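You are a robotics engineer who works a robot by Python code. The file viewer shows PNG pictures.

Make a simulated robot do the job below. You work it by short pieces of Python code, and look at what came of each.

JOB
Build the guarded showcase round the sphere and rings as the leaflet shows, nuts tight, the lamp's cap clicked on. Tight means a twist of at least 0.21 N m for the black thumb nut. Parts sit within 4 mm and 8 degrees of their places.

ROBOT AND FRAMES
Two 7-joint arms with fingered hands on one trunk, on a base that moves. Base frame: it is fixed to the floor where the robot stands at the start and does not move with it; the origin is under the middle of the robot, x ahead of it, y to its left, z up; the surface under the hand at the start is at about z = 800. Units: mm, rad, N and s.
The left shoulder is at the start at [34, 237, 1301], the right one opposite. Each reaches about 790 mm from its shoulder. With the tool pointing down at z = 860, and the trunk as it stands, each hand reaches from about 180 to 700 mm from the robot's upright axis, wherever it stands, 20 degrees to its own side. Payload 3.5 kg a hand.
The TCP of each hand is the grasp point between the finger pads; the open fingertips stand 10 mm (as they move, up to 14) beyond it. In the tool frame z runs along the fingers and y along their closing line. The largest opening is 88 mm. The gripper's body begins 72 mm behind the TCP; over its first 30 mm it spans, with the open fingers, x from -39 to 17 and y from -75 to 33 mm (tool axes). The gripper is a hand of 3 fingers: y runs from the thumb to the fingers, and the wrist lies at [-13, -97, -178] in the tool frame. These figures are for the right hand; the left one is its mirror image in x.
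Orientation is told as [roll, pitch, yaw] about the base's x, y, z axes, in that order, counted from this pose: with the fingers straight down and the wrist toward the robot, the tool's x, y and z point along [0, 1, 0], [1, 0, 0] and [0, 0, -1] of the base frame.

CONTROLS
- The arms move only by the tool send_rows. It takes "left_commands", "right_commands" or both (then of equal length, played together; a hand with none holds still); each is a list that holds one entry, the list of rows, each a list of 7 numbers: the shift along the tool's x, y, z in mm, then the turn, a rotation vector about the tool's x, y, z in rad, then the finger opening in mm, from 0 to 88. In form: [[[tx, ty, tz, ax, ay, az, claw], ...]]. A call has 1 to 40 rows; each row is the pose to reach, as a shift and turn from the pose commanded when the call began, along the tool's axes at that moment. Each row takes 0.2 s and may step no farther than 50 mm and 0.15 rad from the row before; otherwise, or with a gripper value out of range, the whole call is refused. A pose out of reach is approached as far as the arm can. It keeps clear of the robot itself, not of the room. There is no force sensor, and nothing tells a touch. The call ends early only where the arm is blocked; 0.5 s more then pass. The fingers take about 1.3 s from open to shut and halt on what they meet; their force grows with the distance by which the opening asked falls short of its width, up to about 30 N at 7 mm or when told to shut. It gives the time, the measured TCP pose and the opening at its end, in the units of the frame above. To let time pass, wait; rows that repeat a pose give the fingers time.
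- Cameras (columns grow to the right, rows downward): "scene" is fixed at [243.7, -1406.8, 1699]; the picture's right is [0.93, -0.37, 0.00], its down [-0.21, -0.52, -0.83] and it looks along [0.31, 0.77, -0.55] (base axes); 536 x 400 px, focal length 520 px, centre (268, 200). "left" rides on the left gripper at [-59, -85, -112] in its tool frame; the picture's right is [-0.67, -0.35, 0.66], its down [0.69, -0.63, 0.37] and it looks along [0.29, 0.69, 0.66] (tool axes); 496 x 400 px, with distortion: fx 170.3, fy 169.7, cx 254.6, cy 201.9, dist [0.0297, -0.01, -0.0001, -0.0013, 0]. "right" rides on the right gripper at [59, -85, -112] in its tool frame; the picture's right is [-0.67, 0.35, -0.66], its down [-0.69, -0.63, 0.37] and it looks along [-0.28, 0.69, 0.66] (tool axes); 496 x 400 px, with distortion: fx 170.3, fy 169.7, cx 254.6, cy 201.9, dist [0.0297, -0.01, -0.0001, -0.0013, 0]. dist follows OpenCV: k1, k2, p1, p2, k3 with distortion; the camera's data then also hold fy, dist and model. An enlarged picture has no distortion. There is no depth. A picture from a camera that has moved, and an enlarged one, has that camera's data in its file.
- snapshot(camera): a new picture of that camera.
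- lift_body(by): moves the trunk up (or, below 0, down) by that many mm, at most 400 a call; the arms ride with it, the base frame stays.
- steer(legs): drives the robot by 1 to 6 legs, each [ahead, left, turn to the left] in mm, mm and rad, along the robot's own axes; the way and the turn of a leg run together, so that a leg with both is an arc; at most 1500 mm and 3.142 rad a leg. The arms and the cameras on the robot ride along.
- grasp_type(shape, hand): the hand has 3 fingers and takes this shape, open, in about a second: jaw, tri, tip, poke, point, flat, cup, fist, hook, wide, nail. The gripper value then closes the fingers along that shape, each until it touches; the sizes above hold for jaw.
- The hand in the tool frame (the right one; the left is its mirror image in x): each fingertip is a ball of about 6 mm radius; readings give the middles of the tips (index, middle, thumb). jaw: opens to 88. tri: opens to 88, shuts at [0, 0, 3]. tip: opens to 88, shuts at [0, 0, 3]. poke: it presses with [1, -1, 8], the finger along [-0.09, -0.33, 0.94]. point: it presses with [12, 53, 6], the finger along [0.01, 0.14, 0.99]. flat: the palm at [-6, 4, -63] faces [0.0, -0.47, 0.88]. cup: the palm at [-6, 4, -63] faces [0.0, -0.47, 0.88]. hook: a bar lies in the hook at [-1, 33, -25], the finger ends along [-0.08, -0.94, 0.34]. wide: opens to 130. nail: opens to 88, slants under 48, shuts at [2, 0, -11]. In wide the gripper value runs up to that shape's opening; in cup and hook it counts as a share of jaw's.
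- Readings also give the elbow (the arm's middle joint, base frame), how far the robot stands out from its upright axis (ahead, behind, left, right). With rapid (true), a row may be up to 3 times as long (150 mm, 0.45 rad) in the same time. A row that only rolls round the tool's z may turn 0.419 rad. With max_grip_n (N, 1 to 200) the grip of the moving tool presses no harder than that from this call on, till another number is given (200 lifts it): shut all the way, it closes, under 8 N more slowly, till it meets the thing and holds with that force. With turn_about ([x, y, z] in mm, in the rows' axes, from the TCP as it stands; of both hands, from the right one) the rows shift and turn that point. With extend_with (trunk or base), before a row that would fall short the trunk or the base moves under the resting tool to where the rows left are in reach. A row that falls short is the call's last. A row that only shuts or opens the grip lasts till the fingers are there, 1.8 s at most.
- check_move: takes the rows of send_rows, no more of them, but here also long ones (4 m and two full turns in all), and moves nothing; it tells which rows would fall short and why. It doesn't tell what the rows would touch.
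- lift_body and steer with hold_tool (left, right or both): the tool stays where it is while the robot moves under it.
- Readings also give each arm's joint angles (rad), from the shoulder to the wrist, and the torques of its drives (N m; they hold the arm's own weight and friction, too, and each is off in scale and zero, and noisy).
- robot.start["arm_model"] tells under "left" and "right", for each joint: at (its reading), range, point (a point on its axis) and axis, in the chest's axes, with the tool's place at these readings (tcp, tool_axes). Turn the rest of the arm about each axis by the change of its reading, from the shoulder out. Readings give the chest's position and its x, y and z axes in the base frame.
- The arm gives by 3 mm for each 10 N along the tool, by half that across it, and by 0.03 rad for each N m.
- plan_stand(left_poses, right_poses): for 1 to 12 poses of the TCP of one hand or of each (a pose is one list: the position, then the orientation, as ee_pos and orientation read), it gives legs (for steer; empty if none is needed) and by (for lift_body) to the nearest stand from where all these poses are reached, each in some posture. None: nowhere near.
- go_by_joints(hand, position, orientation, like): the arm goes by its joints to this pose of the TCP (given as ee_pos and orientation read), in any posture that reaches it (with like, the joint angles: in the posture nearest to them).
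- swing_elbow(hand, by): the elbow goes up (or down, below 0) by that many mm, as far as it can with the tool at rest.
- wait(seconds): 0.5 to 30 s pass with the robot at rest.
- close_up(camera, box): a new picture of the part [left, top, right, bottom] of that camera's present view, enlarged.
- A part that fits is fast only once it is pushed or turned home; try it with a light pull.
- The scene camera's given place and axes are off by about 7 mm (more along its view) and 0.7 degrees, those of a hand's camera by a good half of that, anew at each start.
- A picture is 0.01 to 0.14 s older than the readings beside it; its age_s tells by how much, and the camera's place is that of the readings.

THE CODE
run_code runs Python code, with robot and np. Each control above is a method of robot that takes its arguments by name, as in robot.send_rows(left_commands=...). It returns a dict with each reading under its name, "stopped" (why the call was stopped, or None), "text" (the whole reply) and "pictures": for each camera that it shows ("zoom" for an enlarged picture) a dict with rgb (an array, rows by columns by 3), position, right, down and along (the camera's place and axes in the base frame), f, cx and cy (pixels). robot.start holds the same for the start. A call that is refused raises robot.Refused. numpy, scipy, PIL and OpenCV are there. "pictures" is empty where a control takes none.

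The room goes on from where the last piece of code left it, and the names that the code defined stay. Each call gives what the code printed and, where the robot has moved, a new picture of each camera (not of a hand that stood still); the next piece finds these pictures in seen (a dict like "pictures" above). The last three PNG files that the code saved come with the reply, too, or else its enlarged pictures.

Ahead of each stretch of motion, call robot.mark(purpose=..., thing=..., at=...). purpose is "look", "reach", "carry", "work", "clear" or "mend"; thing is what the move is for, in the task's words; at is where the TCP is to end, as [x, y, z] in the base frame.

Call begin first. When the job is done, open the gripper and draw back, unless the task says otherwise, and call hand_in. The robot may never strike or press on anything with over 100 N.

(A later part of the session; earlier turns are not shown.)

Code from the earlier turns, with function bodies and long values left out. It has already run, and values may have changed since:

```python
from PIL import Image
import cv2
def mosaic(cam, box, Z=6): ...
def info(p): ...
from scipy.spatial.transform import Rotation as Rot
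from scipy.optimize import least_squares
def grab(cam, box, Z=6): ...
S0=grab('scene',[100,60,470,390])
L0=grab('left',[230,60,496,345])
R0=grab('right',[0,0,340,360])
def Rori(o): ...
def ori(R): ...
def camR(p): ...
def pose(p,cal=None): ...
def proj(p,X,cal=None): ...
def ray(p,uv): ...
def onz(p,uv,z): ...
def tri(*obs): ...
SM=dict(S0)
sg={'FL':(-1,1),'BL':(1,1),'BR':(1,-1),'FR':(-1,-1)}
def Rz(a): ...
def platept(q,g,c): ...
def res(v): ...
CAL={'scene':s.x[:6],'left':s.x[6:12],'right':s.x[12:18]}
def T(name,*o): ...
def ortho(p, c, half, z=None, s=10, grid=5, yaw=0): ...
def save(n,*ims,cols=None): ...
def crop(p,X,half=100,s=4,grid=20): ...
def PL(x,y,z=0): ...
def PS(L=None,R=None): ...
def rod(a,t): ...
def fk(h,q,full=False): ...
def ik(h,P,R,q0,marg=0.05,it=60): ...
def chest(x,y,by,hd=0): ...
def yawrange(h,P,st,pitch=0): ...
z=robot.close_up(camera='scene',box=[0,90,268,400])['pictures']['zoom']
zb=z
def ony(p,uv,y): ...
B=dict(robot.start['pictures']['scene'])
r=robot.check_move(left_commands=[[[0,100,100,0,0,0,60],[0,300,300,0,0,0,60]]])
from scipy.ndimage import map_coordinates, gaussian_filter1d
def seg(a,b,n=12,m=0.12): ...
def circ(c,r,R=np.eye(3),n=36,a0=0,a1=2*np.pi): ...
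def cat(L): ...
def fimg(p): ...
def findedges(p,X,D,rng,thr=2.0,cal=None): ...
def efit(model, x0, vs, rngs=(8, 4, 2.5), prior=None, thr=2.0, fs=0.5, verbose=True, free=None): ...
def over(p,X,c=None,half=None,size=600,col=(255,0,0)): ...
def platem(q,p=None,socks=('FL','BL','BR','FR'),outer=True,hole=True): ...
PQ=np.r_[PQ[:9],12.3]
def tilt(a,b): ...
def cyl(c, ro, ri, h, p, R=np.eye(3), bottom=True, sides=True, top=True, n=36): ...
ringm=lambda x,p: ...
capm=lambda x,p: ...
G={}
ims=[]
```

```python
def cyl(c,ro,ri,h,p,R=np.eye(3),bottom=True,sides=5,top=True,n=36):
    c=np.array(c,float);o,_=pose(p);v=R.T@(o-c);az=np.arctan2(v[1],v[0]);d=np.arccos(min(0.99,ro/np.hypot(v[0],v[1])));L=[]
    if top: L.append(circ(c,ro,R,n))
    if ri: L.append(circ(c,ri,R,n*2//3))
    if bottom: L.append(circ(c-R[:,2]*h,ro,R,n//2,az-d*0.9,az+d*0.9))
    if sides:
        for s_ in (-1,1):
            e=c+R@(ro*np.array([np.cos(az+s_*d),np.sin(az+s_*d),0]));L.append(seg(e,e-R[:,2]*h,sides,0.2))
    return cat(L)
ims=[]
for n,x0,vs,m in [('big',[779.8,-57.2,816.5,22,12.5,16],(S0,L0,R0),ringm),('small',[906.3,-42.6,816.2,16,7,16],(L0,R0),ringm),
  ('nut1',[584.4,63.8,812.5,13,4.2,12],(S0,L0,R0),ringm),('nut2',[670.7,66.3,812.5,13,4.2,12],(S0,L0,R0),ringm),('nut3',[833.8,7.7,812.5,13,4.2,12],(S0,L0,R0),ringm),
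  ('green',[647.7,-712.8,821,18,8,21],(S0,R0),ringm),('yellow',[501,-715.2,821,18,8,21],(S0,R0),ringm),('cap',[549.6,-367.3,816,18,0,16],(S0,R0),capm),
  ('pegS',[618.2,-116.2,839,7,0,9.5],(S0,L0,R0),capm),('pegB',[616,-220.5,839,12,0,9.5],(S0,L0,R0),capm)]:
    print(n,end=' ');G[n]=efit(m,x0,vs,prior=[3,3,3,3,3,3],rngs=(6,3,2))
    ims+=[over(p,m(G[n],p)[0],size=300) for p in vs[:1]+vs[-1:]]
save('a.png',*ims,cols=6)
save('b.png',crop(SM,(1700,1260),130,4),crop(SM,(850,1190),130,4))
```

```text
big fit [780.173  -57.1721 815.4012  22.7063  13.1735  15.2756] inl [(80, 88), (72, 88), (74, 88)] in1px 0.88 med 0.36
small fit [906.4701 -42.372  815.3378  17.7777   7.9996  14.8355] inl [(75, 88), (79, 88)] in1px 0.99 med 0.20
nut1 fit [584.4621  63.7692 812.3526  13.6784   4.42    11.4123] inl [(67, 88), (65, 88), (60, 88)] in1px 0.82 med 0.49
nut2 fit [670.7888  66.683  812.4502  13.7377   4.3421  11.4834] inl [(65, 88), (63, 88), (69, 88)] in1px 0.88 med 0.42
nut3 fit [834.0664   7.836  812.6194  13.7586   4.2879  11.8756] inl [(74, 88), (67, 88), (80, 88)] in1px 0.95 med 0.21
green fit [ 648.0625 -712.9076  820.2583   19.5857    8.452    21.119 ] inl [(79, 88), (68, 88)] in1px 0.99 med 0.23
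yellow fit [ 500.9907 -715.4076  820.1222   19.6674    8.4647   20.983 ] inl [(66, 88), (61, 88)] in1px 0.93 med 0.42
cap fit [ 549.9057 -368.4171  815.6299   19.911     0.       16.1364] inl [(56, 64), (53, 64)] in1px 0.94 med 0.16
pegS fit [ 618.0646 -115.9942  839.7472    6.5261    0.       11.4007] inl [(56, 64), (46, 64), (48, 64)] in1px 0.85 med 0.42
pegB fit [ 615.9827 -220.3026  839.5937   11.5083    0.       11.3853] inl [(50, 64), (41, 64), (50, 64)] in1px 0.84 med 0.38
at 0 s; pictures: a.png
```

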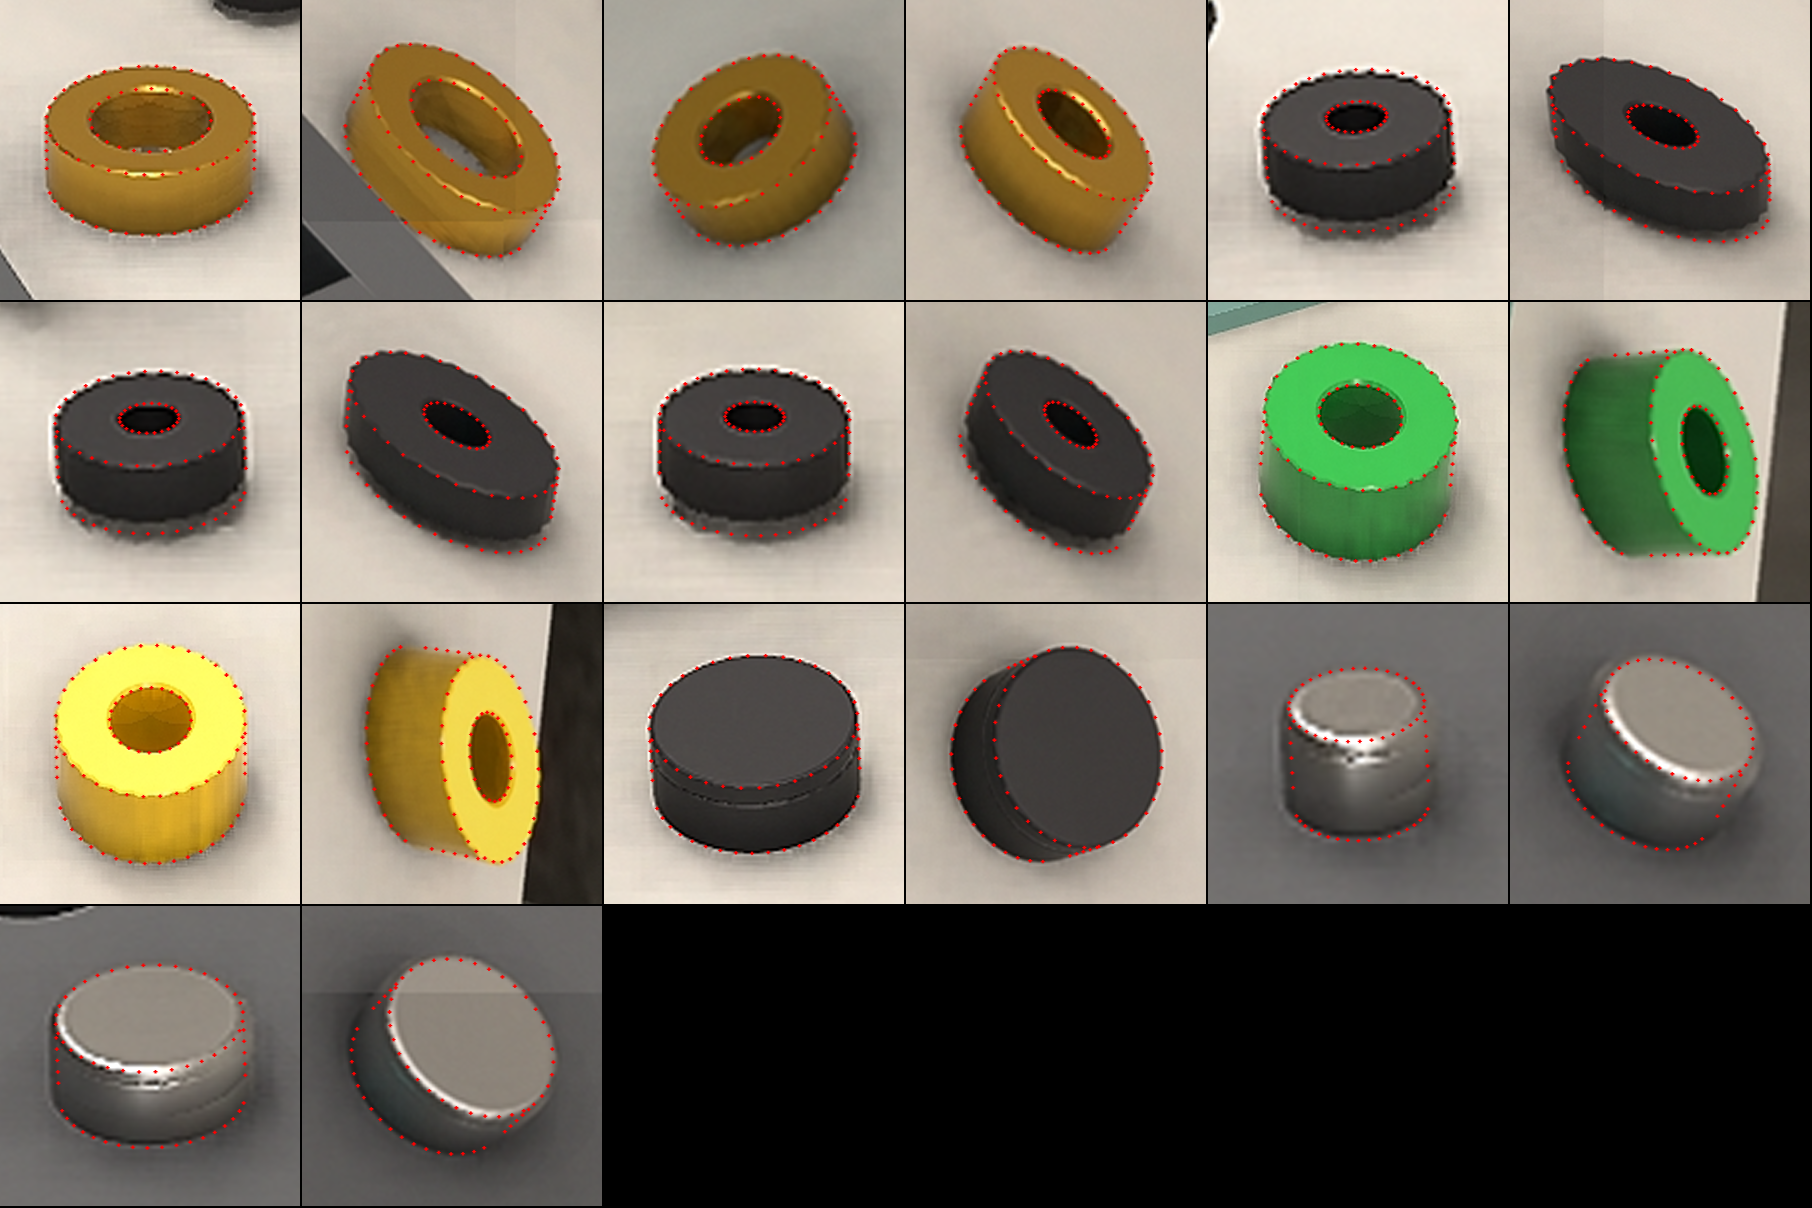

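View /workdir/runs/start0/b.png

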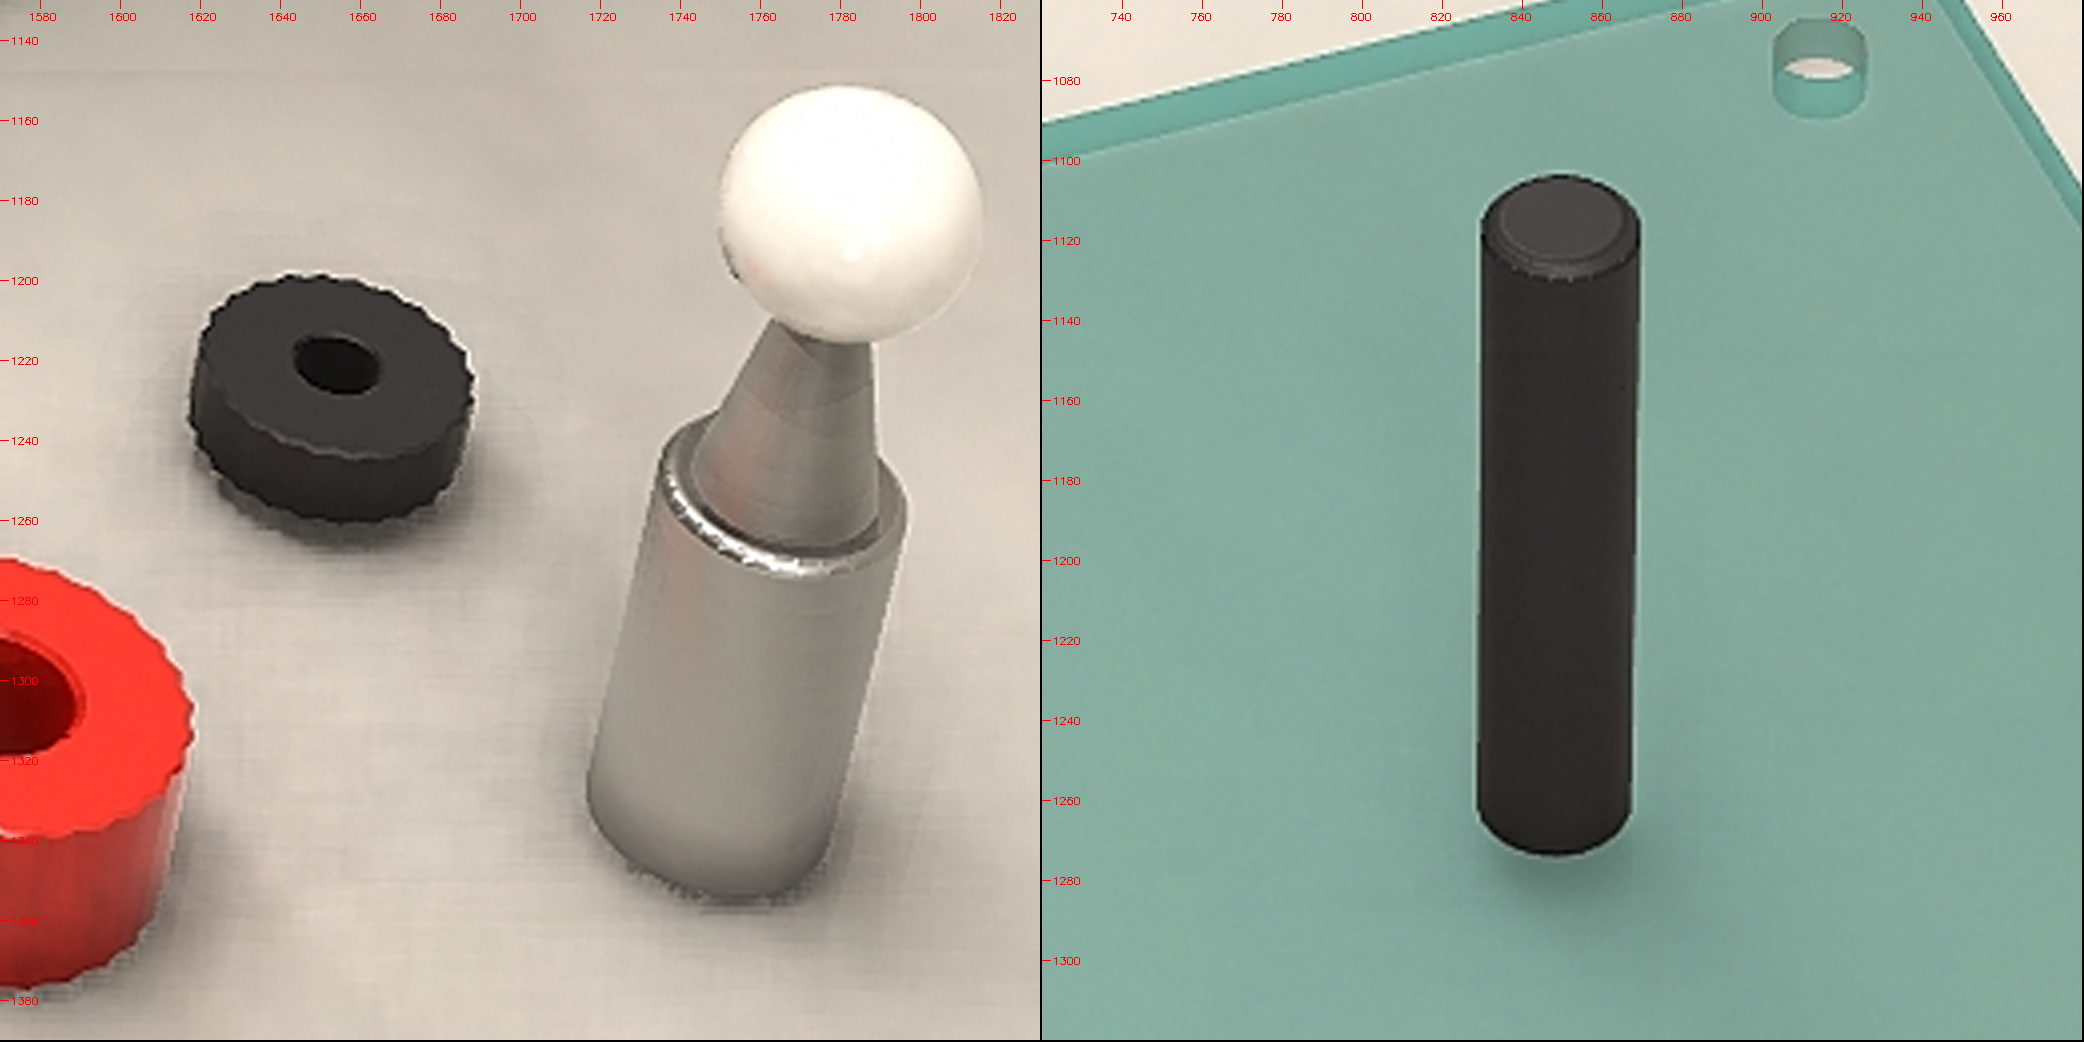

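```python
def ball(c,r,p,n=30):
    o,_=pose(p);v=np.array(c)-o;d=np.linalg.norm(v);v/=d;e1=np.cross(v,[0,0,1.]);e1/=np.linalg.norm(e1);e2=np.cross(v,e1)
    return circ(np.array(c)-v*r*r/d,r*np.sqrt(1-r*r/d/d),np.array([e1,e2,v]).T,n)
def sphm(x,p): # base x,y,z, r, h, ball height, ball r
    b=np.array(x[:3]);return cat([cyl(b+[0,0,x[4]],x[3],0,x[4],p,top=False,sides=10),ball(b+[0,0,x[5]],x[6],p)])
G['sph']=efit(sphm,[933,-712.2,799.7,12,44,80,12.5],[S0],prior=[3,3,0,3,0,8,3],rngs=(10,5,2.5))
G['red']=efit(ringm,[858,-688,820.3,19.6,8.45,21],[S0],prior=[5,5,0,1,1,1],rngs=(10,5,2.5))
G['nut4']=efit(ringm,[925.3,-654.2,812.4,13.75,4.3,10],[S0],prior=[5,5,0,1,1,2],rngs=(6,3,2.5))
def lidm(x,p,pole=True,holes=True):
    c=np.array(x[:3]);R=tilt(x[4],x[5])@Rz(x[3]);hx,hy,hr,pr,ph=x[6:11];cs=[np.array([a*hx,b*hy,0]) for a,b in sg.values()];L=[]
    o,_=pose(p);v=R.T@(o-c)
    for i in range(4):
        a,b=cs[i],cs[(i+1)%4];m=(a+b)/2;nn=m/np.linalg.norm(m)
        dz=np.array([0,0,-x[11]]) if (v-m)@nn>0 else np.zeros(3)
        L.append(seg(c+R@(a+dz),c+R@(b+dz),25,0.04))
    if holes:
        for a,b in sg.values(): L.append(circ(c+R@np.array([a*70,b*100,0]),hr,R,14))
    if pole: L.append(cyl(c+R[:,2]*ph,pr,0,ph,p,R,top=False,sides=10))
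    return cat(L)
G['lid']=efit(lidm,[609.4,-545.7,805.5,-0.04,0,0,86,118,5,8,76,6],[S0,R0],prior=[3,3,2,.05,0,0,5,5,1,1,0,2],rngs=(14,8,4,2))
save('a.png',over(S0,sphm(G['sph'],S0)[0]),over(S0,lidm(G['lid'],S0)[0]),over(S0,ringm(G['red'],S0)[0]))
def online(p,uv,X):
    o,d=ray(p,uv);t=(np.array(X[:2])-o[:2])@d[:2]/(d[:2]@d[:2]);return o+t*d
print('pole top',online(SM,(849.5,1114.5),G['lid']),'stem shoulder',online(SM,(1766,1250),G['sph']))
# leaflet from known bottom corners; assume rectangle
a=onz(SM,(848,738),801);b=onz(SM,(1447,1188),801);e=(b-a)/np.linalg.norm(b-a)
for uv,q in (((1094,196),a),((1784,552),b)):
    o,d=ray(SM,uv);print(q,o+d*((q-o)@e)/(d@e))
for st in [(245,-330,-170),(245,-350,-200),(245,-380,-200)]:
    print(st)
    for h,n,P in [('left','smallring',(906,-43,808)),('left','smallringup',(906,-43,870)),('left','bigring',(780,-57,808)),('left','pegS',(618,-116,838)),('left','pegB',(616,-220,838)),('right','sphere',(933,-712,835)),('right','sphereup',(933,-712,900)),('right','hole',(617,-168,850))]:
        print(f'{h:6}{n:12}',yawrange(h,P,st))
```

```text
fit [ 932.0724 -712.3615  799.7      11.9523   44.       80.63     12.3001] inl [(63, 68)] in1px 1.00 med 0.13
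fit [ 859.7672 -688.2672  820.3      19.6221    8.4245   20.9535] inl [(79, 88)] in1px 1.00 med 0.29
fit [ 925.2941 -654.5745  812.4      13.7774    4.314     8.9345] inl [(81, 88)] in1px 0.96 med 0.18
fit [ 609.6761 -545.3082  805.0284   -0.0229    0.        0.       88.1012  117.9922    5.1752    7.8656   76.        6.3391] inl [(184, 194), (90, 194)] in1px 0.98 med 0.15
pole top [ 609.35 -545.17  884.16] stem shoulder [ 931.83 -712.12  845.26]
[ 756.57 -188.42  801.  ] [ 899.75 -150.56 1062.64]
[ 864.01 -594.72  801.  ] [1008.5  -556.51 1062.05]
(245, -330, -170)
left  smallring    .........###|#|#####.......
left  smallringup  ........####|#|######......
left  bigring      ..##########|#|############
left  pegS         ############|#|#######.....
left  pegB         ############|#|#####.......
right sphere       .........###|#|............
right sphereup     ........####|#|#...........
code11:24: RuntimeWarning: divide by zero encountered in scalar divide
  dq*=min(1,0.3/np.abs(dq).max()); q=np.clip(q+dq,lo,hi)
right hole         ..........##|#|############
(245, -350, -200)
left  smallring    .........###|#|######......
left  smallringup  ........####|#|######......
left  bigring      ..##########|#|############
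left  pegS         ############|#|#######.....
left  pegB         ############|#|####........
right sphere       ........####|#|#...........
right sphereup     ........####|#|#...........
right hole         ..........##|#|############
(245, -380, -200)
left  smallring    .........###|#|######......
left  smallringup  .........###|#|######......
left  bigring      ..##########|#|############
left  pegS         ############|#|#######.....
left  pegB         ############|#|#####.......
right sphere       ........####|#|#...........
right sphereup     .......#####|#|##..........
right hole         .........###|#|############
at 0 s; pictures: a.png
```

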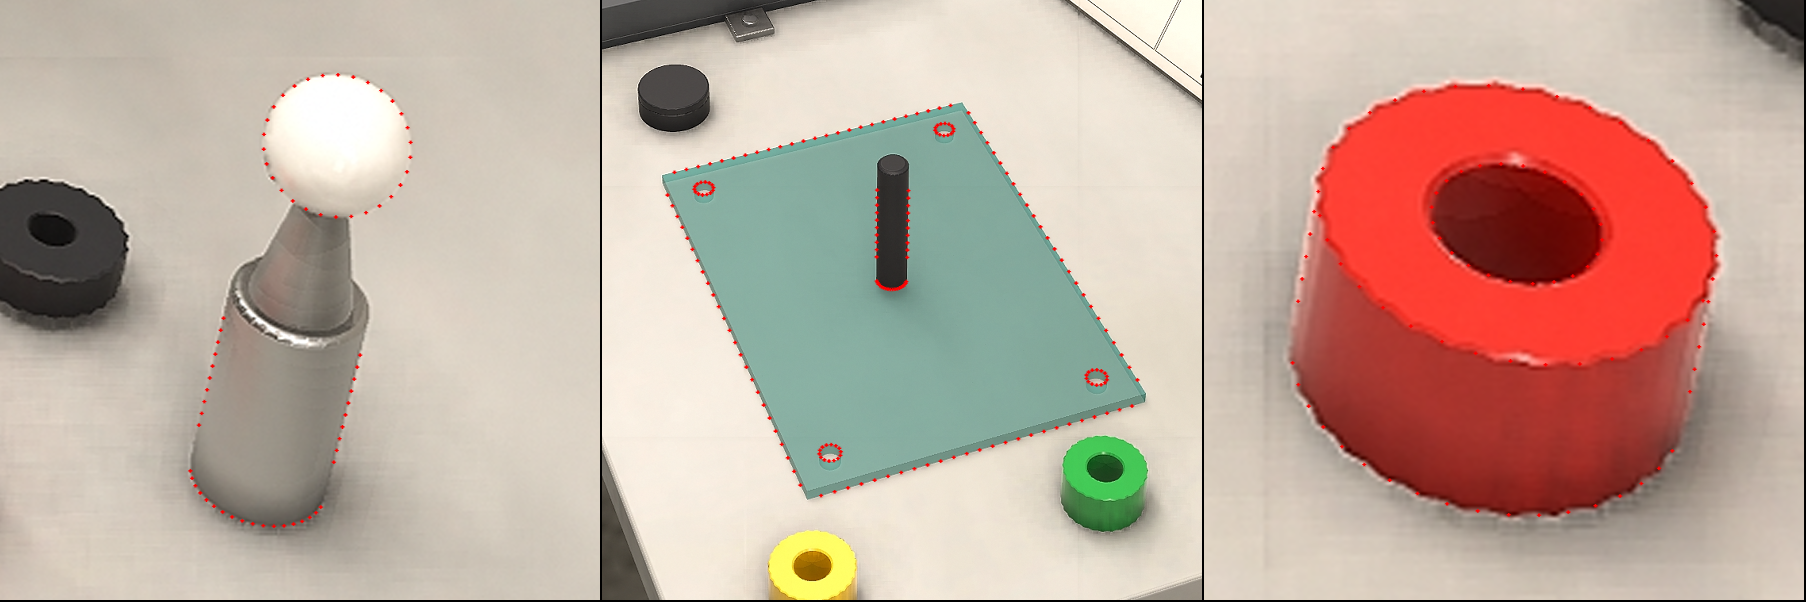

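```python
ST=robot.start; CMD={}
def upd(r,reset=False):
    global ST
    ST=r
    for h in ('left','right'):
        if reset or h not in CMD: CMD[h]=[np.array(r[h+'_ee_pos'],float),Rori(r[h+'_orientation']),CMD[h][2] if h in CMD else 88]
def meas(h): return np.array(ST[h+'_ee_pos'],float),Rori(ST[h+'_orientation'])
def show(hs=('left','right')):
    print('t',ST['t'],'stopped',ST['stopped'],'base',ST.get('robot x, y, heading'),'chest',ST.get('chest position'))
    for h in hs:
        P,R=meas(h);c=CMD[h]
        print(h,ST[h+'_ee_pos'],ST[h+'_orientation'],'w',ST[h+'_width'],'| meas-cmd',P-c[0],Rot.from_matrix(R@c[1].T).as_rotvec()*1e3,'\n   elbow',ST[h+'_elbow'],'q',ST[h+'_joint angles'],'\n   tau',ST[h+'_joint torques'],'tips',ST[h+'_fingertips'])
upd(robot.start)
for h,n,P in [('left','smallring',(906,-43,808)),('right','sphere',(933,-712,840))]: print(n,yawrange(h,P,(235,-390,-200)))
robot.mark(purpose='reach',thing='small ring (left hand) and sphere (right hand)',at=[906,-42,810])
r=robot.steer(legs=[[237,-389,0.0]]); upd(r,True); print(r['text'])
```

```text
smallring ..........##|#|#####.......
sphere .........###|#|#...........
t: 2.9
left_ee_pos: [781.0, -256.7, 1222.4]
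left_orientation: [0.0, 0.001, -0.004]
left_width: 87.7
left_shape: jaw
left_fingertips: [[-5.1, 48.6, 2.3], [8.0, 50.6, 3.2], [-0.3, -50.3, 0.3]]
left_joint angles: [1.052, 0.026, 0.113, 1.714, 1.227, -2.864, 1.443]
left_joint torques: [18.17, 2.9, 0.42, 2.34, -0.11, 0.13, 0.17]
left_elbow: [539.4, -204.9, 1158.5]
right_ee_pos: [670.1, -683.5, 1053.5]
right_orientation: [-0.001, 0.001, -0.004]
right_width: 87.9
right_shape: jaw
right_fingertips: [[4.9, 49.6, 1.9], [-8.0, 49.8, 3.4], [-0.2, -50.9, 0.0]]
right_joint angles: [0.307, 0.347, 0.11, 2.187, 1.162, -2.29, 1.019]
right_joint torques: [8.29, 4.36, 2.19, 3.59, -0.09, 0.1, 0.01]
right_elbow: [373.8, -739.7, 1028.9]
trunk travel left (down, up): [-366.0, 89.0]
robot x, y, heading: [241.6, -401.3, -0.001]
stands out: [605.0, 260.0, 309.0, 400.0]
chest position: [217.6, -399.6, 1290.7]
chest axes: [[0.9997, -0.003, -0.0238], [0.003, 1.0, -0.0011], [0.0238, 0.001, 0.9997]]
at 3 s; pictures: scene, right, left
```

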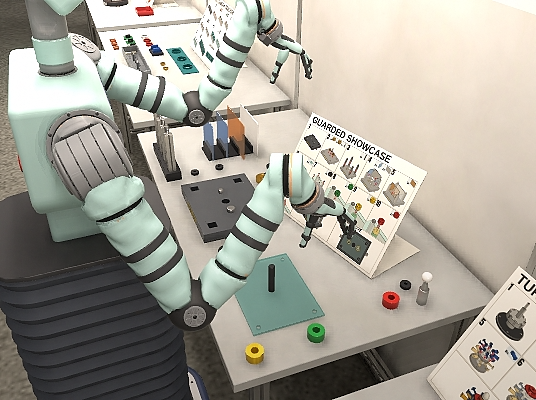

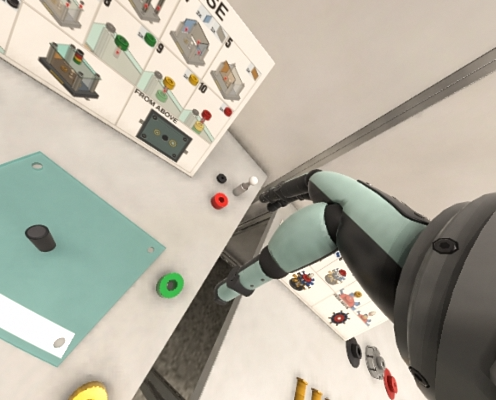

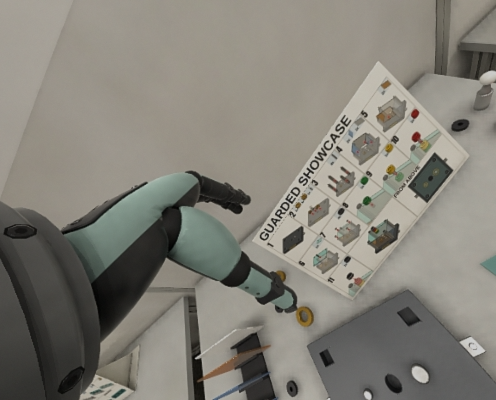

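```python
DIST=np.array([0.0297,-0.01,-0.0001,-0.0013,0])
def rawuv(cam,X):
    p=dict(robot.snapshot(camera=cam)['pictures'][cam]);p['cam']=cam
    o,R=pose(p);Y=(np.atleast_2d(X)-o)@R;Y=Y[Y[:,2]>5];x=Y[:,0]/Y[:,2];y=Y[:,1]/Y[:,2]
    if cam!='scene':
        r2=np.minimum(x*x+y*y,3.5);k=1+DIST[0]*r2+DIST[1]*r2*r2;x=x*k+DIST[3]*(r2+2*x*x);y=y*k+2*DIST[3]*x*y
    return np.stack([p['f']*x+p['cx'],p.get('fy',p['f'])*y+p['cy']],1)
VIEWS=[]
def look(cam,X,Z=6,m=6):
    uv=rawuv(cam,np.array(X,float));lo=uv.min(0)-m;hi=uv.max(0)+m
    p=grab(cam,[lo[0],lo[1],hi[0],hi[1]],Z)
    if cam!='scene': p['tcp']=meas(cam)
    p['t']=ST['t']; return p
def boxpts(c,hx,hy=None,hz=0):
    hy=hx if hy is None else hy
    return np.array(c)[:3]+np.array([[a*hx,b*hy,d*hz] for a in(-1,1) for b in(-1,1) for d in(-1,1)])
PLB=boxpts(PQ[:3],108,138)
L1=look('left',np.vstack([PLB,boxpts(G['small'],20),boxpts(G['sph'],30,30,50),boxpts(G['nut4'],20)]),Z=4)
R1=look('right',np.vstack([boxpts(G['lid'],90,120),boxpts(G['sph'][:3]+[0,0,50],30,30,50),boxpts(G['yellow'],25)]),Z=4)
save('a.png',over(L1,np.vstack([platem(PQ)[0],ringm(G['big'],L1)[0],ringm(G['nut4'],L1)[0],sphm(G['sph'],L1)[0]]),size=1000,half=800),over(R1,np.vstack([lidm(G['lid'],R1)[0],sphm(G['sph'],R1)[0]]+[ringm(G[k],R1)[0] for k in('red','green','yellow','nut4')]),size=1000,half=650))
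```

```text
at 3 s; pictures: none, as the robot has not moved
```

View /workdir/runs/start0/a.png

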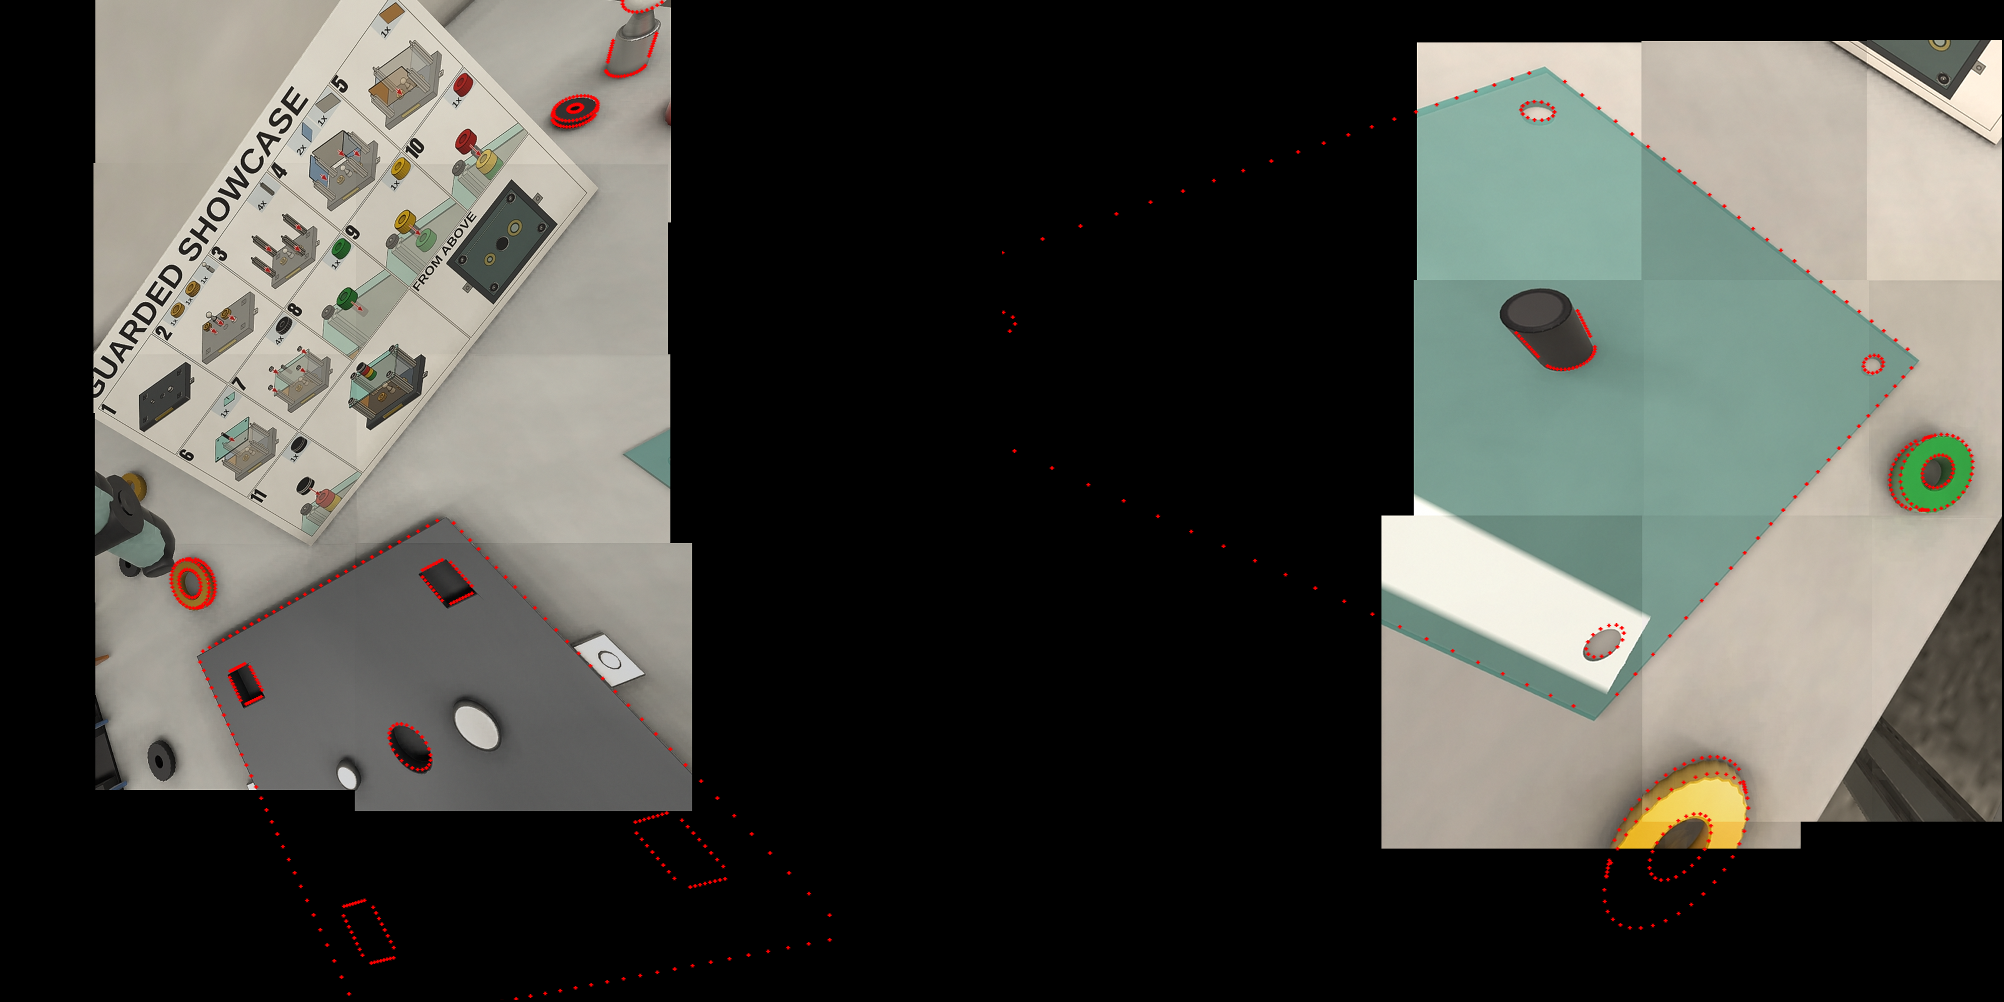

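```python
G['plate']=np.r_[PQ[:4],105,135,70,100,12.25,12.3]
MOD={'plate':(platem,[5,5,5,.03,.3,.3,0.02,0.02,.2,.2]),'lid':(lidm,[5,5,3,.05,0,0,.3,.3,.3,.3,0,.5]),'sph':(sphm,[5,5,2,.3,0,1,.3])}
for k in ('big','small','nut1','nut2','nut3','nut4','green','yellow','red'): MOD[k]=(ringm,[5,5,3,.5,.5,1])
MOD['cap']=(capm,[5,5,3,.5,0,1])
for k in ('nut1','nut2','nut3'): G[k][5]=9
FS={}  # view id -> (view, feature list)
def addview(name,p,feats): FS[name]=(p,feats); p.setdefault('dp',np.zeros(6)); p['ob']={}
def observe(p,feats,rng):
    for k in feats: p['ob'][k]=findedges(p,*MOD[k][0](G[k],p),rng)
SP,SR=0.6,0.001
def BA(new=(),rngs=(6,3,2),verbose=True):
    global CAL,PQ
    ks=sorted({k for p,f in FS.values() for k in f});hv=[n for n,(p,f) in FS.items() if p['cam']!='scene']
    for rng in rngs:
        for n in new: observe(*FS[n],rng)
        G0={k:G[k].copy() for k in ks}
        sc=np.r_[4,4,7,.007,.007,.007,[2.4]*3,[.004]*3,[2.4]*3,[.004]*3]
        idx={};i=18
        for n in hv: idx[n]=slice(i,i+6);i+=6
        for k in ks: m=int((np.array(MOD[k][1])>0).sum());idx[k]=slice(i,i+m);i+=m
        sv=np.array([SP]*3+[SR]*3)
        y0=np.zeros(i);y0[:18]=np.r_[CAL['scene'],CAL['left'],CAL['right']]/sc
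        for n in hv: y0[idx[n]]=FS[n][0]['dp']/sv
        def setp(y):
            c=y[:18]*sc;CAL['scene']=c[:6];CAL['left']=c[6:12];CAL['right']=c[12:]
            for n in hv: FS[n][0]['dp']=y[idx[n]]*sv
            for k in ks:
                s_=np.array(MOD[k][1],float);g=G0[k].copy();g[s_>0]+=y[idx[k]]*s_[s_>0];G[k]=g
        blocks=[(n,k) for n,(p,f) in FS.items() for k in f]
        def rb(n,k):
            p=FS[n][0];o,nn,ok=p['ob'][k];return ((proj(p,MOD[k][0](G[k],p)[0])-o)*nn).sum(1)[ok]
        y=y0.copy()
        for it in range(4):
            setp(y);A=np.eye(i);b=-y.copy();allr={}
            for n,k in blocks:
                setp(y);r=rb(n,k);allr[n,k]=r
                if len(r)<5: continue
                ci={'scene':0,'left':6,'right':12}[FS[n][0]['cam']]
                cols=list(range(ci,ci+6))+(list(range(i))[idx[n]] if n in hv else [])+list(range(i))[idx[k]]
                J=np.zeros((len(r),len(cols)))
                for j,c in enumerate(cols):
                    yy=y.copy();yy[c]+=1e-3;setp(yy);J[:,j]=(rb(n,k)-r)/1e-3
                w=1/(1+(r/max(0.5,rng/4))**2)/1.5**2
                A[np.ix_(cols,cols)]+=J.T@(J*w[:,None]);b[cols]-=J.T@(w*r)
            # table height tie: things stand 30 below plate top
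            for k,cf in (('sph',0),('lid',6.0),('red',21.0),('nut4',12.6)):
                if k in ks:
                    setp(y);r=(G[k][2]-cf-(G['plate'][2]-30))/0.3;J=np.zeros(i);J[idx[k].start+2]=MOD[k][1][2]/0.3;J[idx['plate'].start+2]=-5/0.3
                    A+=np.outer(J,J);b-=J*r
            y=y+np.linalg.solve(A,b)
        setp(y)
    PQ=G['plate'];C=np.sqrt(np.diag(np.linalg.inv(A)))
    if verbose:
        for j,c in enumerate(CAL): print(c,CAL[c]*[1,1,1,1e3,1e3,1e3],'+-',(C[:18]*sc)[6*j:6*j+6]*[1,1,1,1e3,1e3,1e3])
        for n in FS: print(n,FS[n][0]['dp']*[1,1,1,1e3,1e3,1e3],{k:round(float(np.median(np.abs(allr[n,k]))),2) for k in FS[n][1] if len(allr[n,k])})
        for k in ks: print(k,G[k],'%.4f'%G[k][3] if k in('plate','lid') else '')
        print('plate sd',C[idx['plate']][:3]*5)
addview('S0',S0,['plate','lid','sph','big','nut1','nut2','nut3','nut4','green','yellow','red','cap'])
addview('L0',L0,['plate','big','small','nut1','nut2','nut3'])
addview('R0',R0,['plate','big','small','nut1','nut2','nut3','green','yellow','cap'])
addview('L1',L1,['plate','sph','nut4','nut2'])
addview('R1',R1,['lid','sph','nut4','red','green'])
BA(['S0','L0','R0','L1','R1'],rngs=(6,3,2,2))
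```

```text
scene [-0.22 -6.33 -3.28 -7.02  7.94 -1.13] +- [1.77 1.24 1.31 0.63 1.08 0.81]
left [ 2.42 -2.22  2.27  0.94  1.36  0.6 ] +- [1.09 1.17 1.07 1.26 1.37 1.17]
right [-2.19  0.42 -1.73 -1.97 -3.07 -2.92] +- [1.02 1.1  1.   1.23 1.03 1.12]
S0 [0. 0. 0. 0. 0. 0.] {'plate': 0.2, 'lid': 0.08, 'sph': 0.21, 'big': 0.22, 'nut1': 0.18, 'nut2': 0.2, 'nut3': 0.15, 'nut4': 0.17, 'green': 0.35, 'yellow': 0.21, 'red': 0.25, 'cap': 0.1}
L0 [-0.26  0.23  0.02  0.11  0.29  0.14] {'plate': 0.23, 'big': 0.33, 'small': 0.13, 'nut1': 0.39, 'nut2': 0.27, 'nut3': 0.12}
R0 [ 0.09 -0.36  0.08 -0.02  0.34 -0.71] {'plate': 0.1, 'big': 0.24, 'small': 0.15, 'nut1': 0.19, 'nut2': 0.24, 'nut3': 0.22, 'green': 0.19, 'yellow': 0.27, 'cap': 0.18}
L1 [ 0.39 -0.39 -0.16 -0.16 -0.26 -0.24] {'plate': 0.6, 'sph': 0.12, 'nut4': 0.22, 'nut2': 0.28}
R1 [-0.23  0.47 -0.1  -0.03 -0.08  0.82] {'lid': 0.08, 'sph': 0.13, 'nut4': 0.14, 'red': 0.12, 'green': 0.33}
big [779.57 -58.14 815.51  22.68  13.19  15.21] 
cap [ 549.37 -368.49  816.44   19.85    0.     16.11] 
green [ 647.07 -712.51  821.11   19.61    8.44   21.03] 
lid [ 608.82 -545.17  805.81   -0.02    0.      0.     87.99  118.04    5.15    7.91   76.      6.02] -0.0241
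nut1 [584.25  62.66 812.47  13.78   4.36   9.09] 
nut2 [670.6   65.6  812.43  13.71   4.37   9.15] 
nut3 [833.54   6.72 812.59  13.74   4.28   9.11] 
nut4 [ 924.35 -654.26  812.3    13.72    4.32    9.01] 
plate [ 616.76 -168.69  829.88   -0.02  104.83  134.98   70.    100.01   12.23   12.34] -0.0208
red [ 858.39 -688.41  820.93   19.56    8.41   20.94] 
small [905.57 -43.51 815.44  17.76   7.95  14.77] 
sph [ 930.45 -712.71  800.14   11.88   44.     80.95   12.28] 
yellow [ 500.24 -714.76  821.01   19.64    8.42   20.97] 
plate sd [1.09 1.07 0.73]
at 3 s; pictures: none, as the robot has not moved
```

```python
from scipy.spatial.transform import Slerp
def W(P,o=None,w=None,r=40):
    # waypoint: position, orientation (yaw, rpy or matrix), opening, corner radius
    if o is not None:
        o=np.asarray(o,float); o=Rori([0,0,float(o)]) if o.ndim==0 else (Rori(o) if o.ndim==1 else o)
    return (np.array(P,float),o,w,r)
def densify(h,wps,v,wv):
    P0,R0_,w0=CMD[h];pts=[np.r_[P0,0,0,0,w0]];rad=[0];Rl=R0_;rv=np.zeros(3)
    for P,R,w,r in wps:
        if R is not None:
            d=Rot.from_matrix(R@R0_.T).as_rotvec()
            n_=np.linalg.norm(d)
            if n_>1e-6:
                alt=d-2*np.pi*d/n_
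                if np.linalg.norm(alt-rv)<np.linalg.norm(d-rv): d=alt
            rv=d
        pts.append(np.r_[P,rv,pts[-1][6] if w is None else w]);rad.append(r)
    cur=[pts[0]]
    for i in range(1,len(pts)):
        if i<len(pts)-1 and rad[i]>0:
            la=np.linalg.norm((pts[i]-pts[i-1])[:3]);lb=np.linalg.norm((pts[i+1]-pts[i])[:3])
            a=pts[i]+(pts[i-1]-pts[i])*min(0.5 if i>1 else 0.9,rad[i]/max(la,1e-6));b=pts[i]+(pts[i+1]-pts[i])*min(0.5 if i<len(pts)-2 else 0.9,rad[i]/max(lb,1e-6))
            for t in np.linspace(0,1,15): cur.append((1-t)**2*a+2*t*(1-t)*pts[i]+t*t*b)
        else: cur.append(pts[i])
    cur=np.array(cur);d=np.diff(cur,axis=0)
    c=np.maximum.reduce([np.linalg.norm(d[:,:3],axis=1)/v,np.linalg.norm(d[:,3:6],axis=1)/wv,np.abs(d[:,6])/14])+1e-9
    return cur,np.r_[0,np.cumsum(c)]
def profile(n,na):
    k=np.arange(n)+0.5;sp=np.minimum(1,np.minimum(k/na,(n-k)/na));sp=np.sin(sp*np.pi/2);return np.cumsum(sp)/sp.sum(),sp.sum()
def plan(hw,v=42,wv=0.13,nmin=1,na=2.0):
    D={h:densify(h,w,v,wv) for h,w in hw.items()};Lm=max(d[1][-1] for d in D.values());n=nmin
    while profile(n,na)[1]<Lm: n+=1
    s=profile(n,na)[0];out={}
    for h,(cur,c) in D.items():
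        Q=np.stack([np.interp(s*c[-1],c,cur[:,j]) for j in range(7)],1)
        out[h]=[(q[:3],Rot.from_rotvec(q[3:6]).as_matrix()@CMD[h][1],q[6]) for q in Q]
    return out
def torows(h,ps):
    P0,R0_,_=CMD[h]
    return [[*map(float,R0_.T@(P-P0)),*map(float,Rot.from_matrix(R0_.T@R).as_rotvec()),float(np.clip(w,0,88))] for P,R,w in ps]
def chk(pl):
    r=robot.check_move(**{h+'_commands':[torows(h,ps)[:40]] for h,ps in pl.items()});return r['text']
def send(pl,check=True,quiet=False,**kw):
    if check:
        t=chk(pl)
        if 'fall short' in t and not 'no row' in t.lower(): print('CHECK:',t); raise RuntimeError('would fall short')
    n=len(next(iter(pl.values())))
    for k in range(0,n,40):
        part={h:ps[k:k+40] for h,ps in pl.items()}
        r=robot.send_rows(**{h+'_commands':[torows(h,ps)] for h,ps in part.items()},**kw);upd(r)
        for h,ps in part.items(): CMD[h]=[ps[-1][0].copy(),ps[-1][1].copy(),ps[-1][2]]
        if r['stopped'] or 'short' in r['text']:
            print('!!!',r['text']); raise RuntimeError('stopped')
    if not quiet: print(n,'rows');show(tuple(pl))
    return r
def go(h,*wps,v=42,wv=0.13,nmin=1,na=2.0,**kw): return send(plan({h:list(wps)},v,wv,nmin,na),**kw)
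def grip(h,w,**kw): return send({h:[(CMD[h][0],CMD[h][1],w)]},check=False,**kw)
pl=plan({'left':[W([815,-90,1215],-0.05,70,60),W([898,-44,1110],-0.1,56)],'right':[W([925,-712,1150],-0.2,54)]})
print(len(pl['left']),chk(pl))
```

```text
9 every row is in reach
left fingertips at the last pose, as now bent (base frame): [[944.0, -54.0, 1110.0], [947.0, -41.0, 1109.0], [846.0, -40.0, 1111.0]]
right fingertips at the last pose, as now bent (base frame): [[974.0, -719.0, 1148.0], [972.0, -733.0, 1147.0], [876.0, -704.0, 1150.0]]
at 3 s; pictures: scene
```

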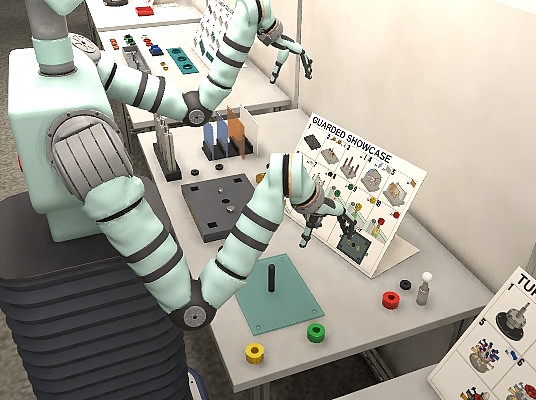

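```python
robot.mark(purpose='reach',thing='small ring (left hand) and sphere (right hand)',at=[906,-43,813])
r=send(pl)
```

```text
9 rows
t 5.8 stopped None base [241.5, -401.1, -0.001] chest [218.9, -401.2, 1292.0]
left [895.3, -45.7, 1113.6] [-0.002, 0.004, -0.094] w 57.8 | meas-cmd [-2.7 -1.7  3.6] [-1.6   4.17  6.  ] 
   elbow [532.3, -56.1, 1186.7] q [0.997, 0.525, 0.119, 1.012, 0.986, -1.696, 0.356] 
   tau [19.26, 5.94, 2.16, 4.62, -0.04, 0.51, 0.16] tips [[-5.0, 34.2, 3.6], [8.8, 33.9, 2.6], [-0.7, -35.1, 3.5]]
right [925.7, -714.7, 1150.2] [0.006, 0.001, -0.198] w 55.0 | meas-cmd [ 0.7 -2.7  0.2] [ 6.08 -0.21  2.  ] 
   elbow [556.0, -713.2, 1224.3] q [1.166, 0.469, -0.028, 0.89, 0.805, -1.689, 0.75] 
   tau [16.95, 5.94, 2.09, 4.53, -0.06, 0.14, 0.0] tips [[4.6, 33.6, 3.6], [-8.6, 33.5, 3.4], [-0.2, -33.5, 2.9]]
at 6 s; pictures: scene, right, left
```

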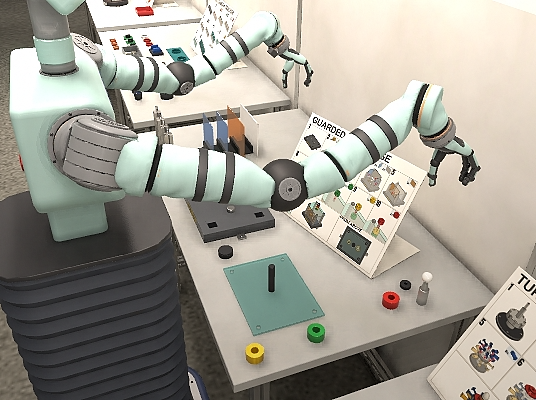

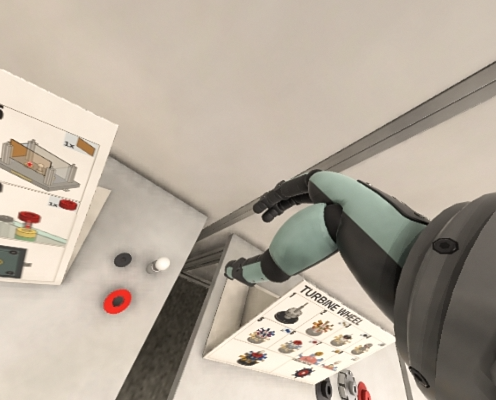

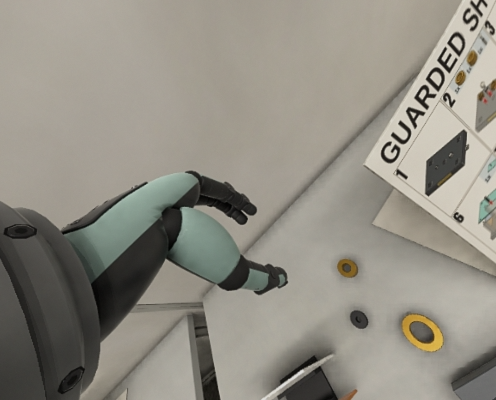

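```python
z=robot.close_up(camera='scene',box=[0,170,268,400])['pictures']['zoom']; z['cam']='scene'; zc=z
L2=look('left',np.vstack([boxpts(G[k],25) for k in ('small','big','nut3')]))
R2=look('right',np.vstack([boxpts(G['sph'][:3]+[0,0,50],20,20,50),boxpts(G['red'],25),boxpts(G['nut4'],20)]))
addview('L2',L2,['small','big','nut3']);addview('R2',R2,['sph','red','nut4'])
save('b.png',over(L2,np.vstack([ringm(G[k],L2)[0] for k in ('small','big','nut3')]),size=800),over(R2,np.vstack([MOD[k][0](G[k],R2)[0] for k in ('sph','red','nut4')]),size=800))
save('a.png',crop(zb,(100,120),110,4),crop(zc,(240,130),110,4))
```

```text
at 6 s; pictures: b.png, a.png
```

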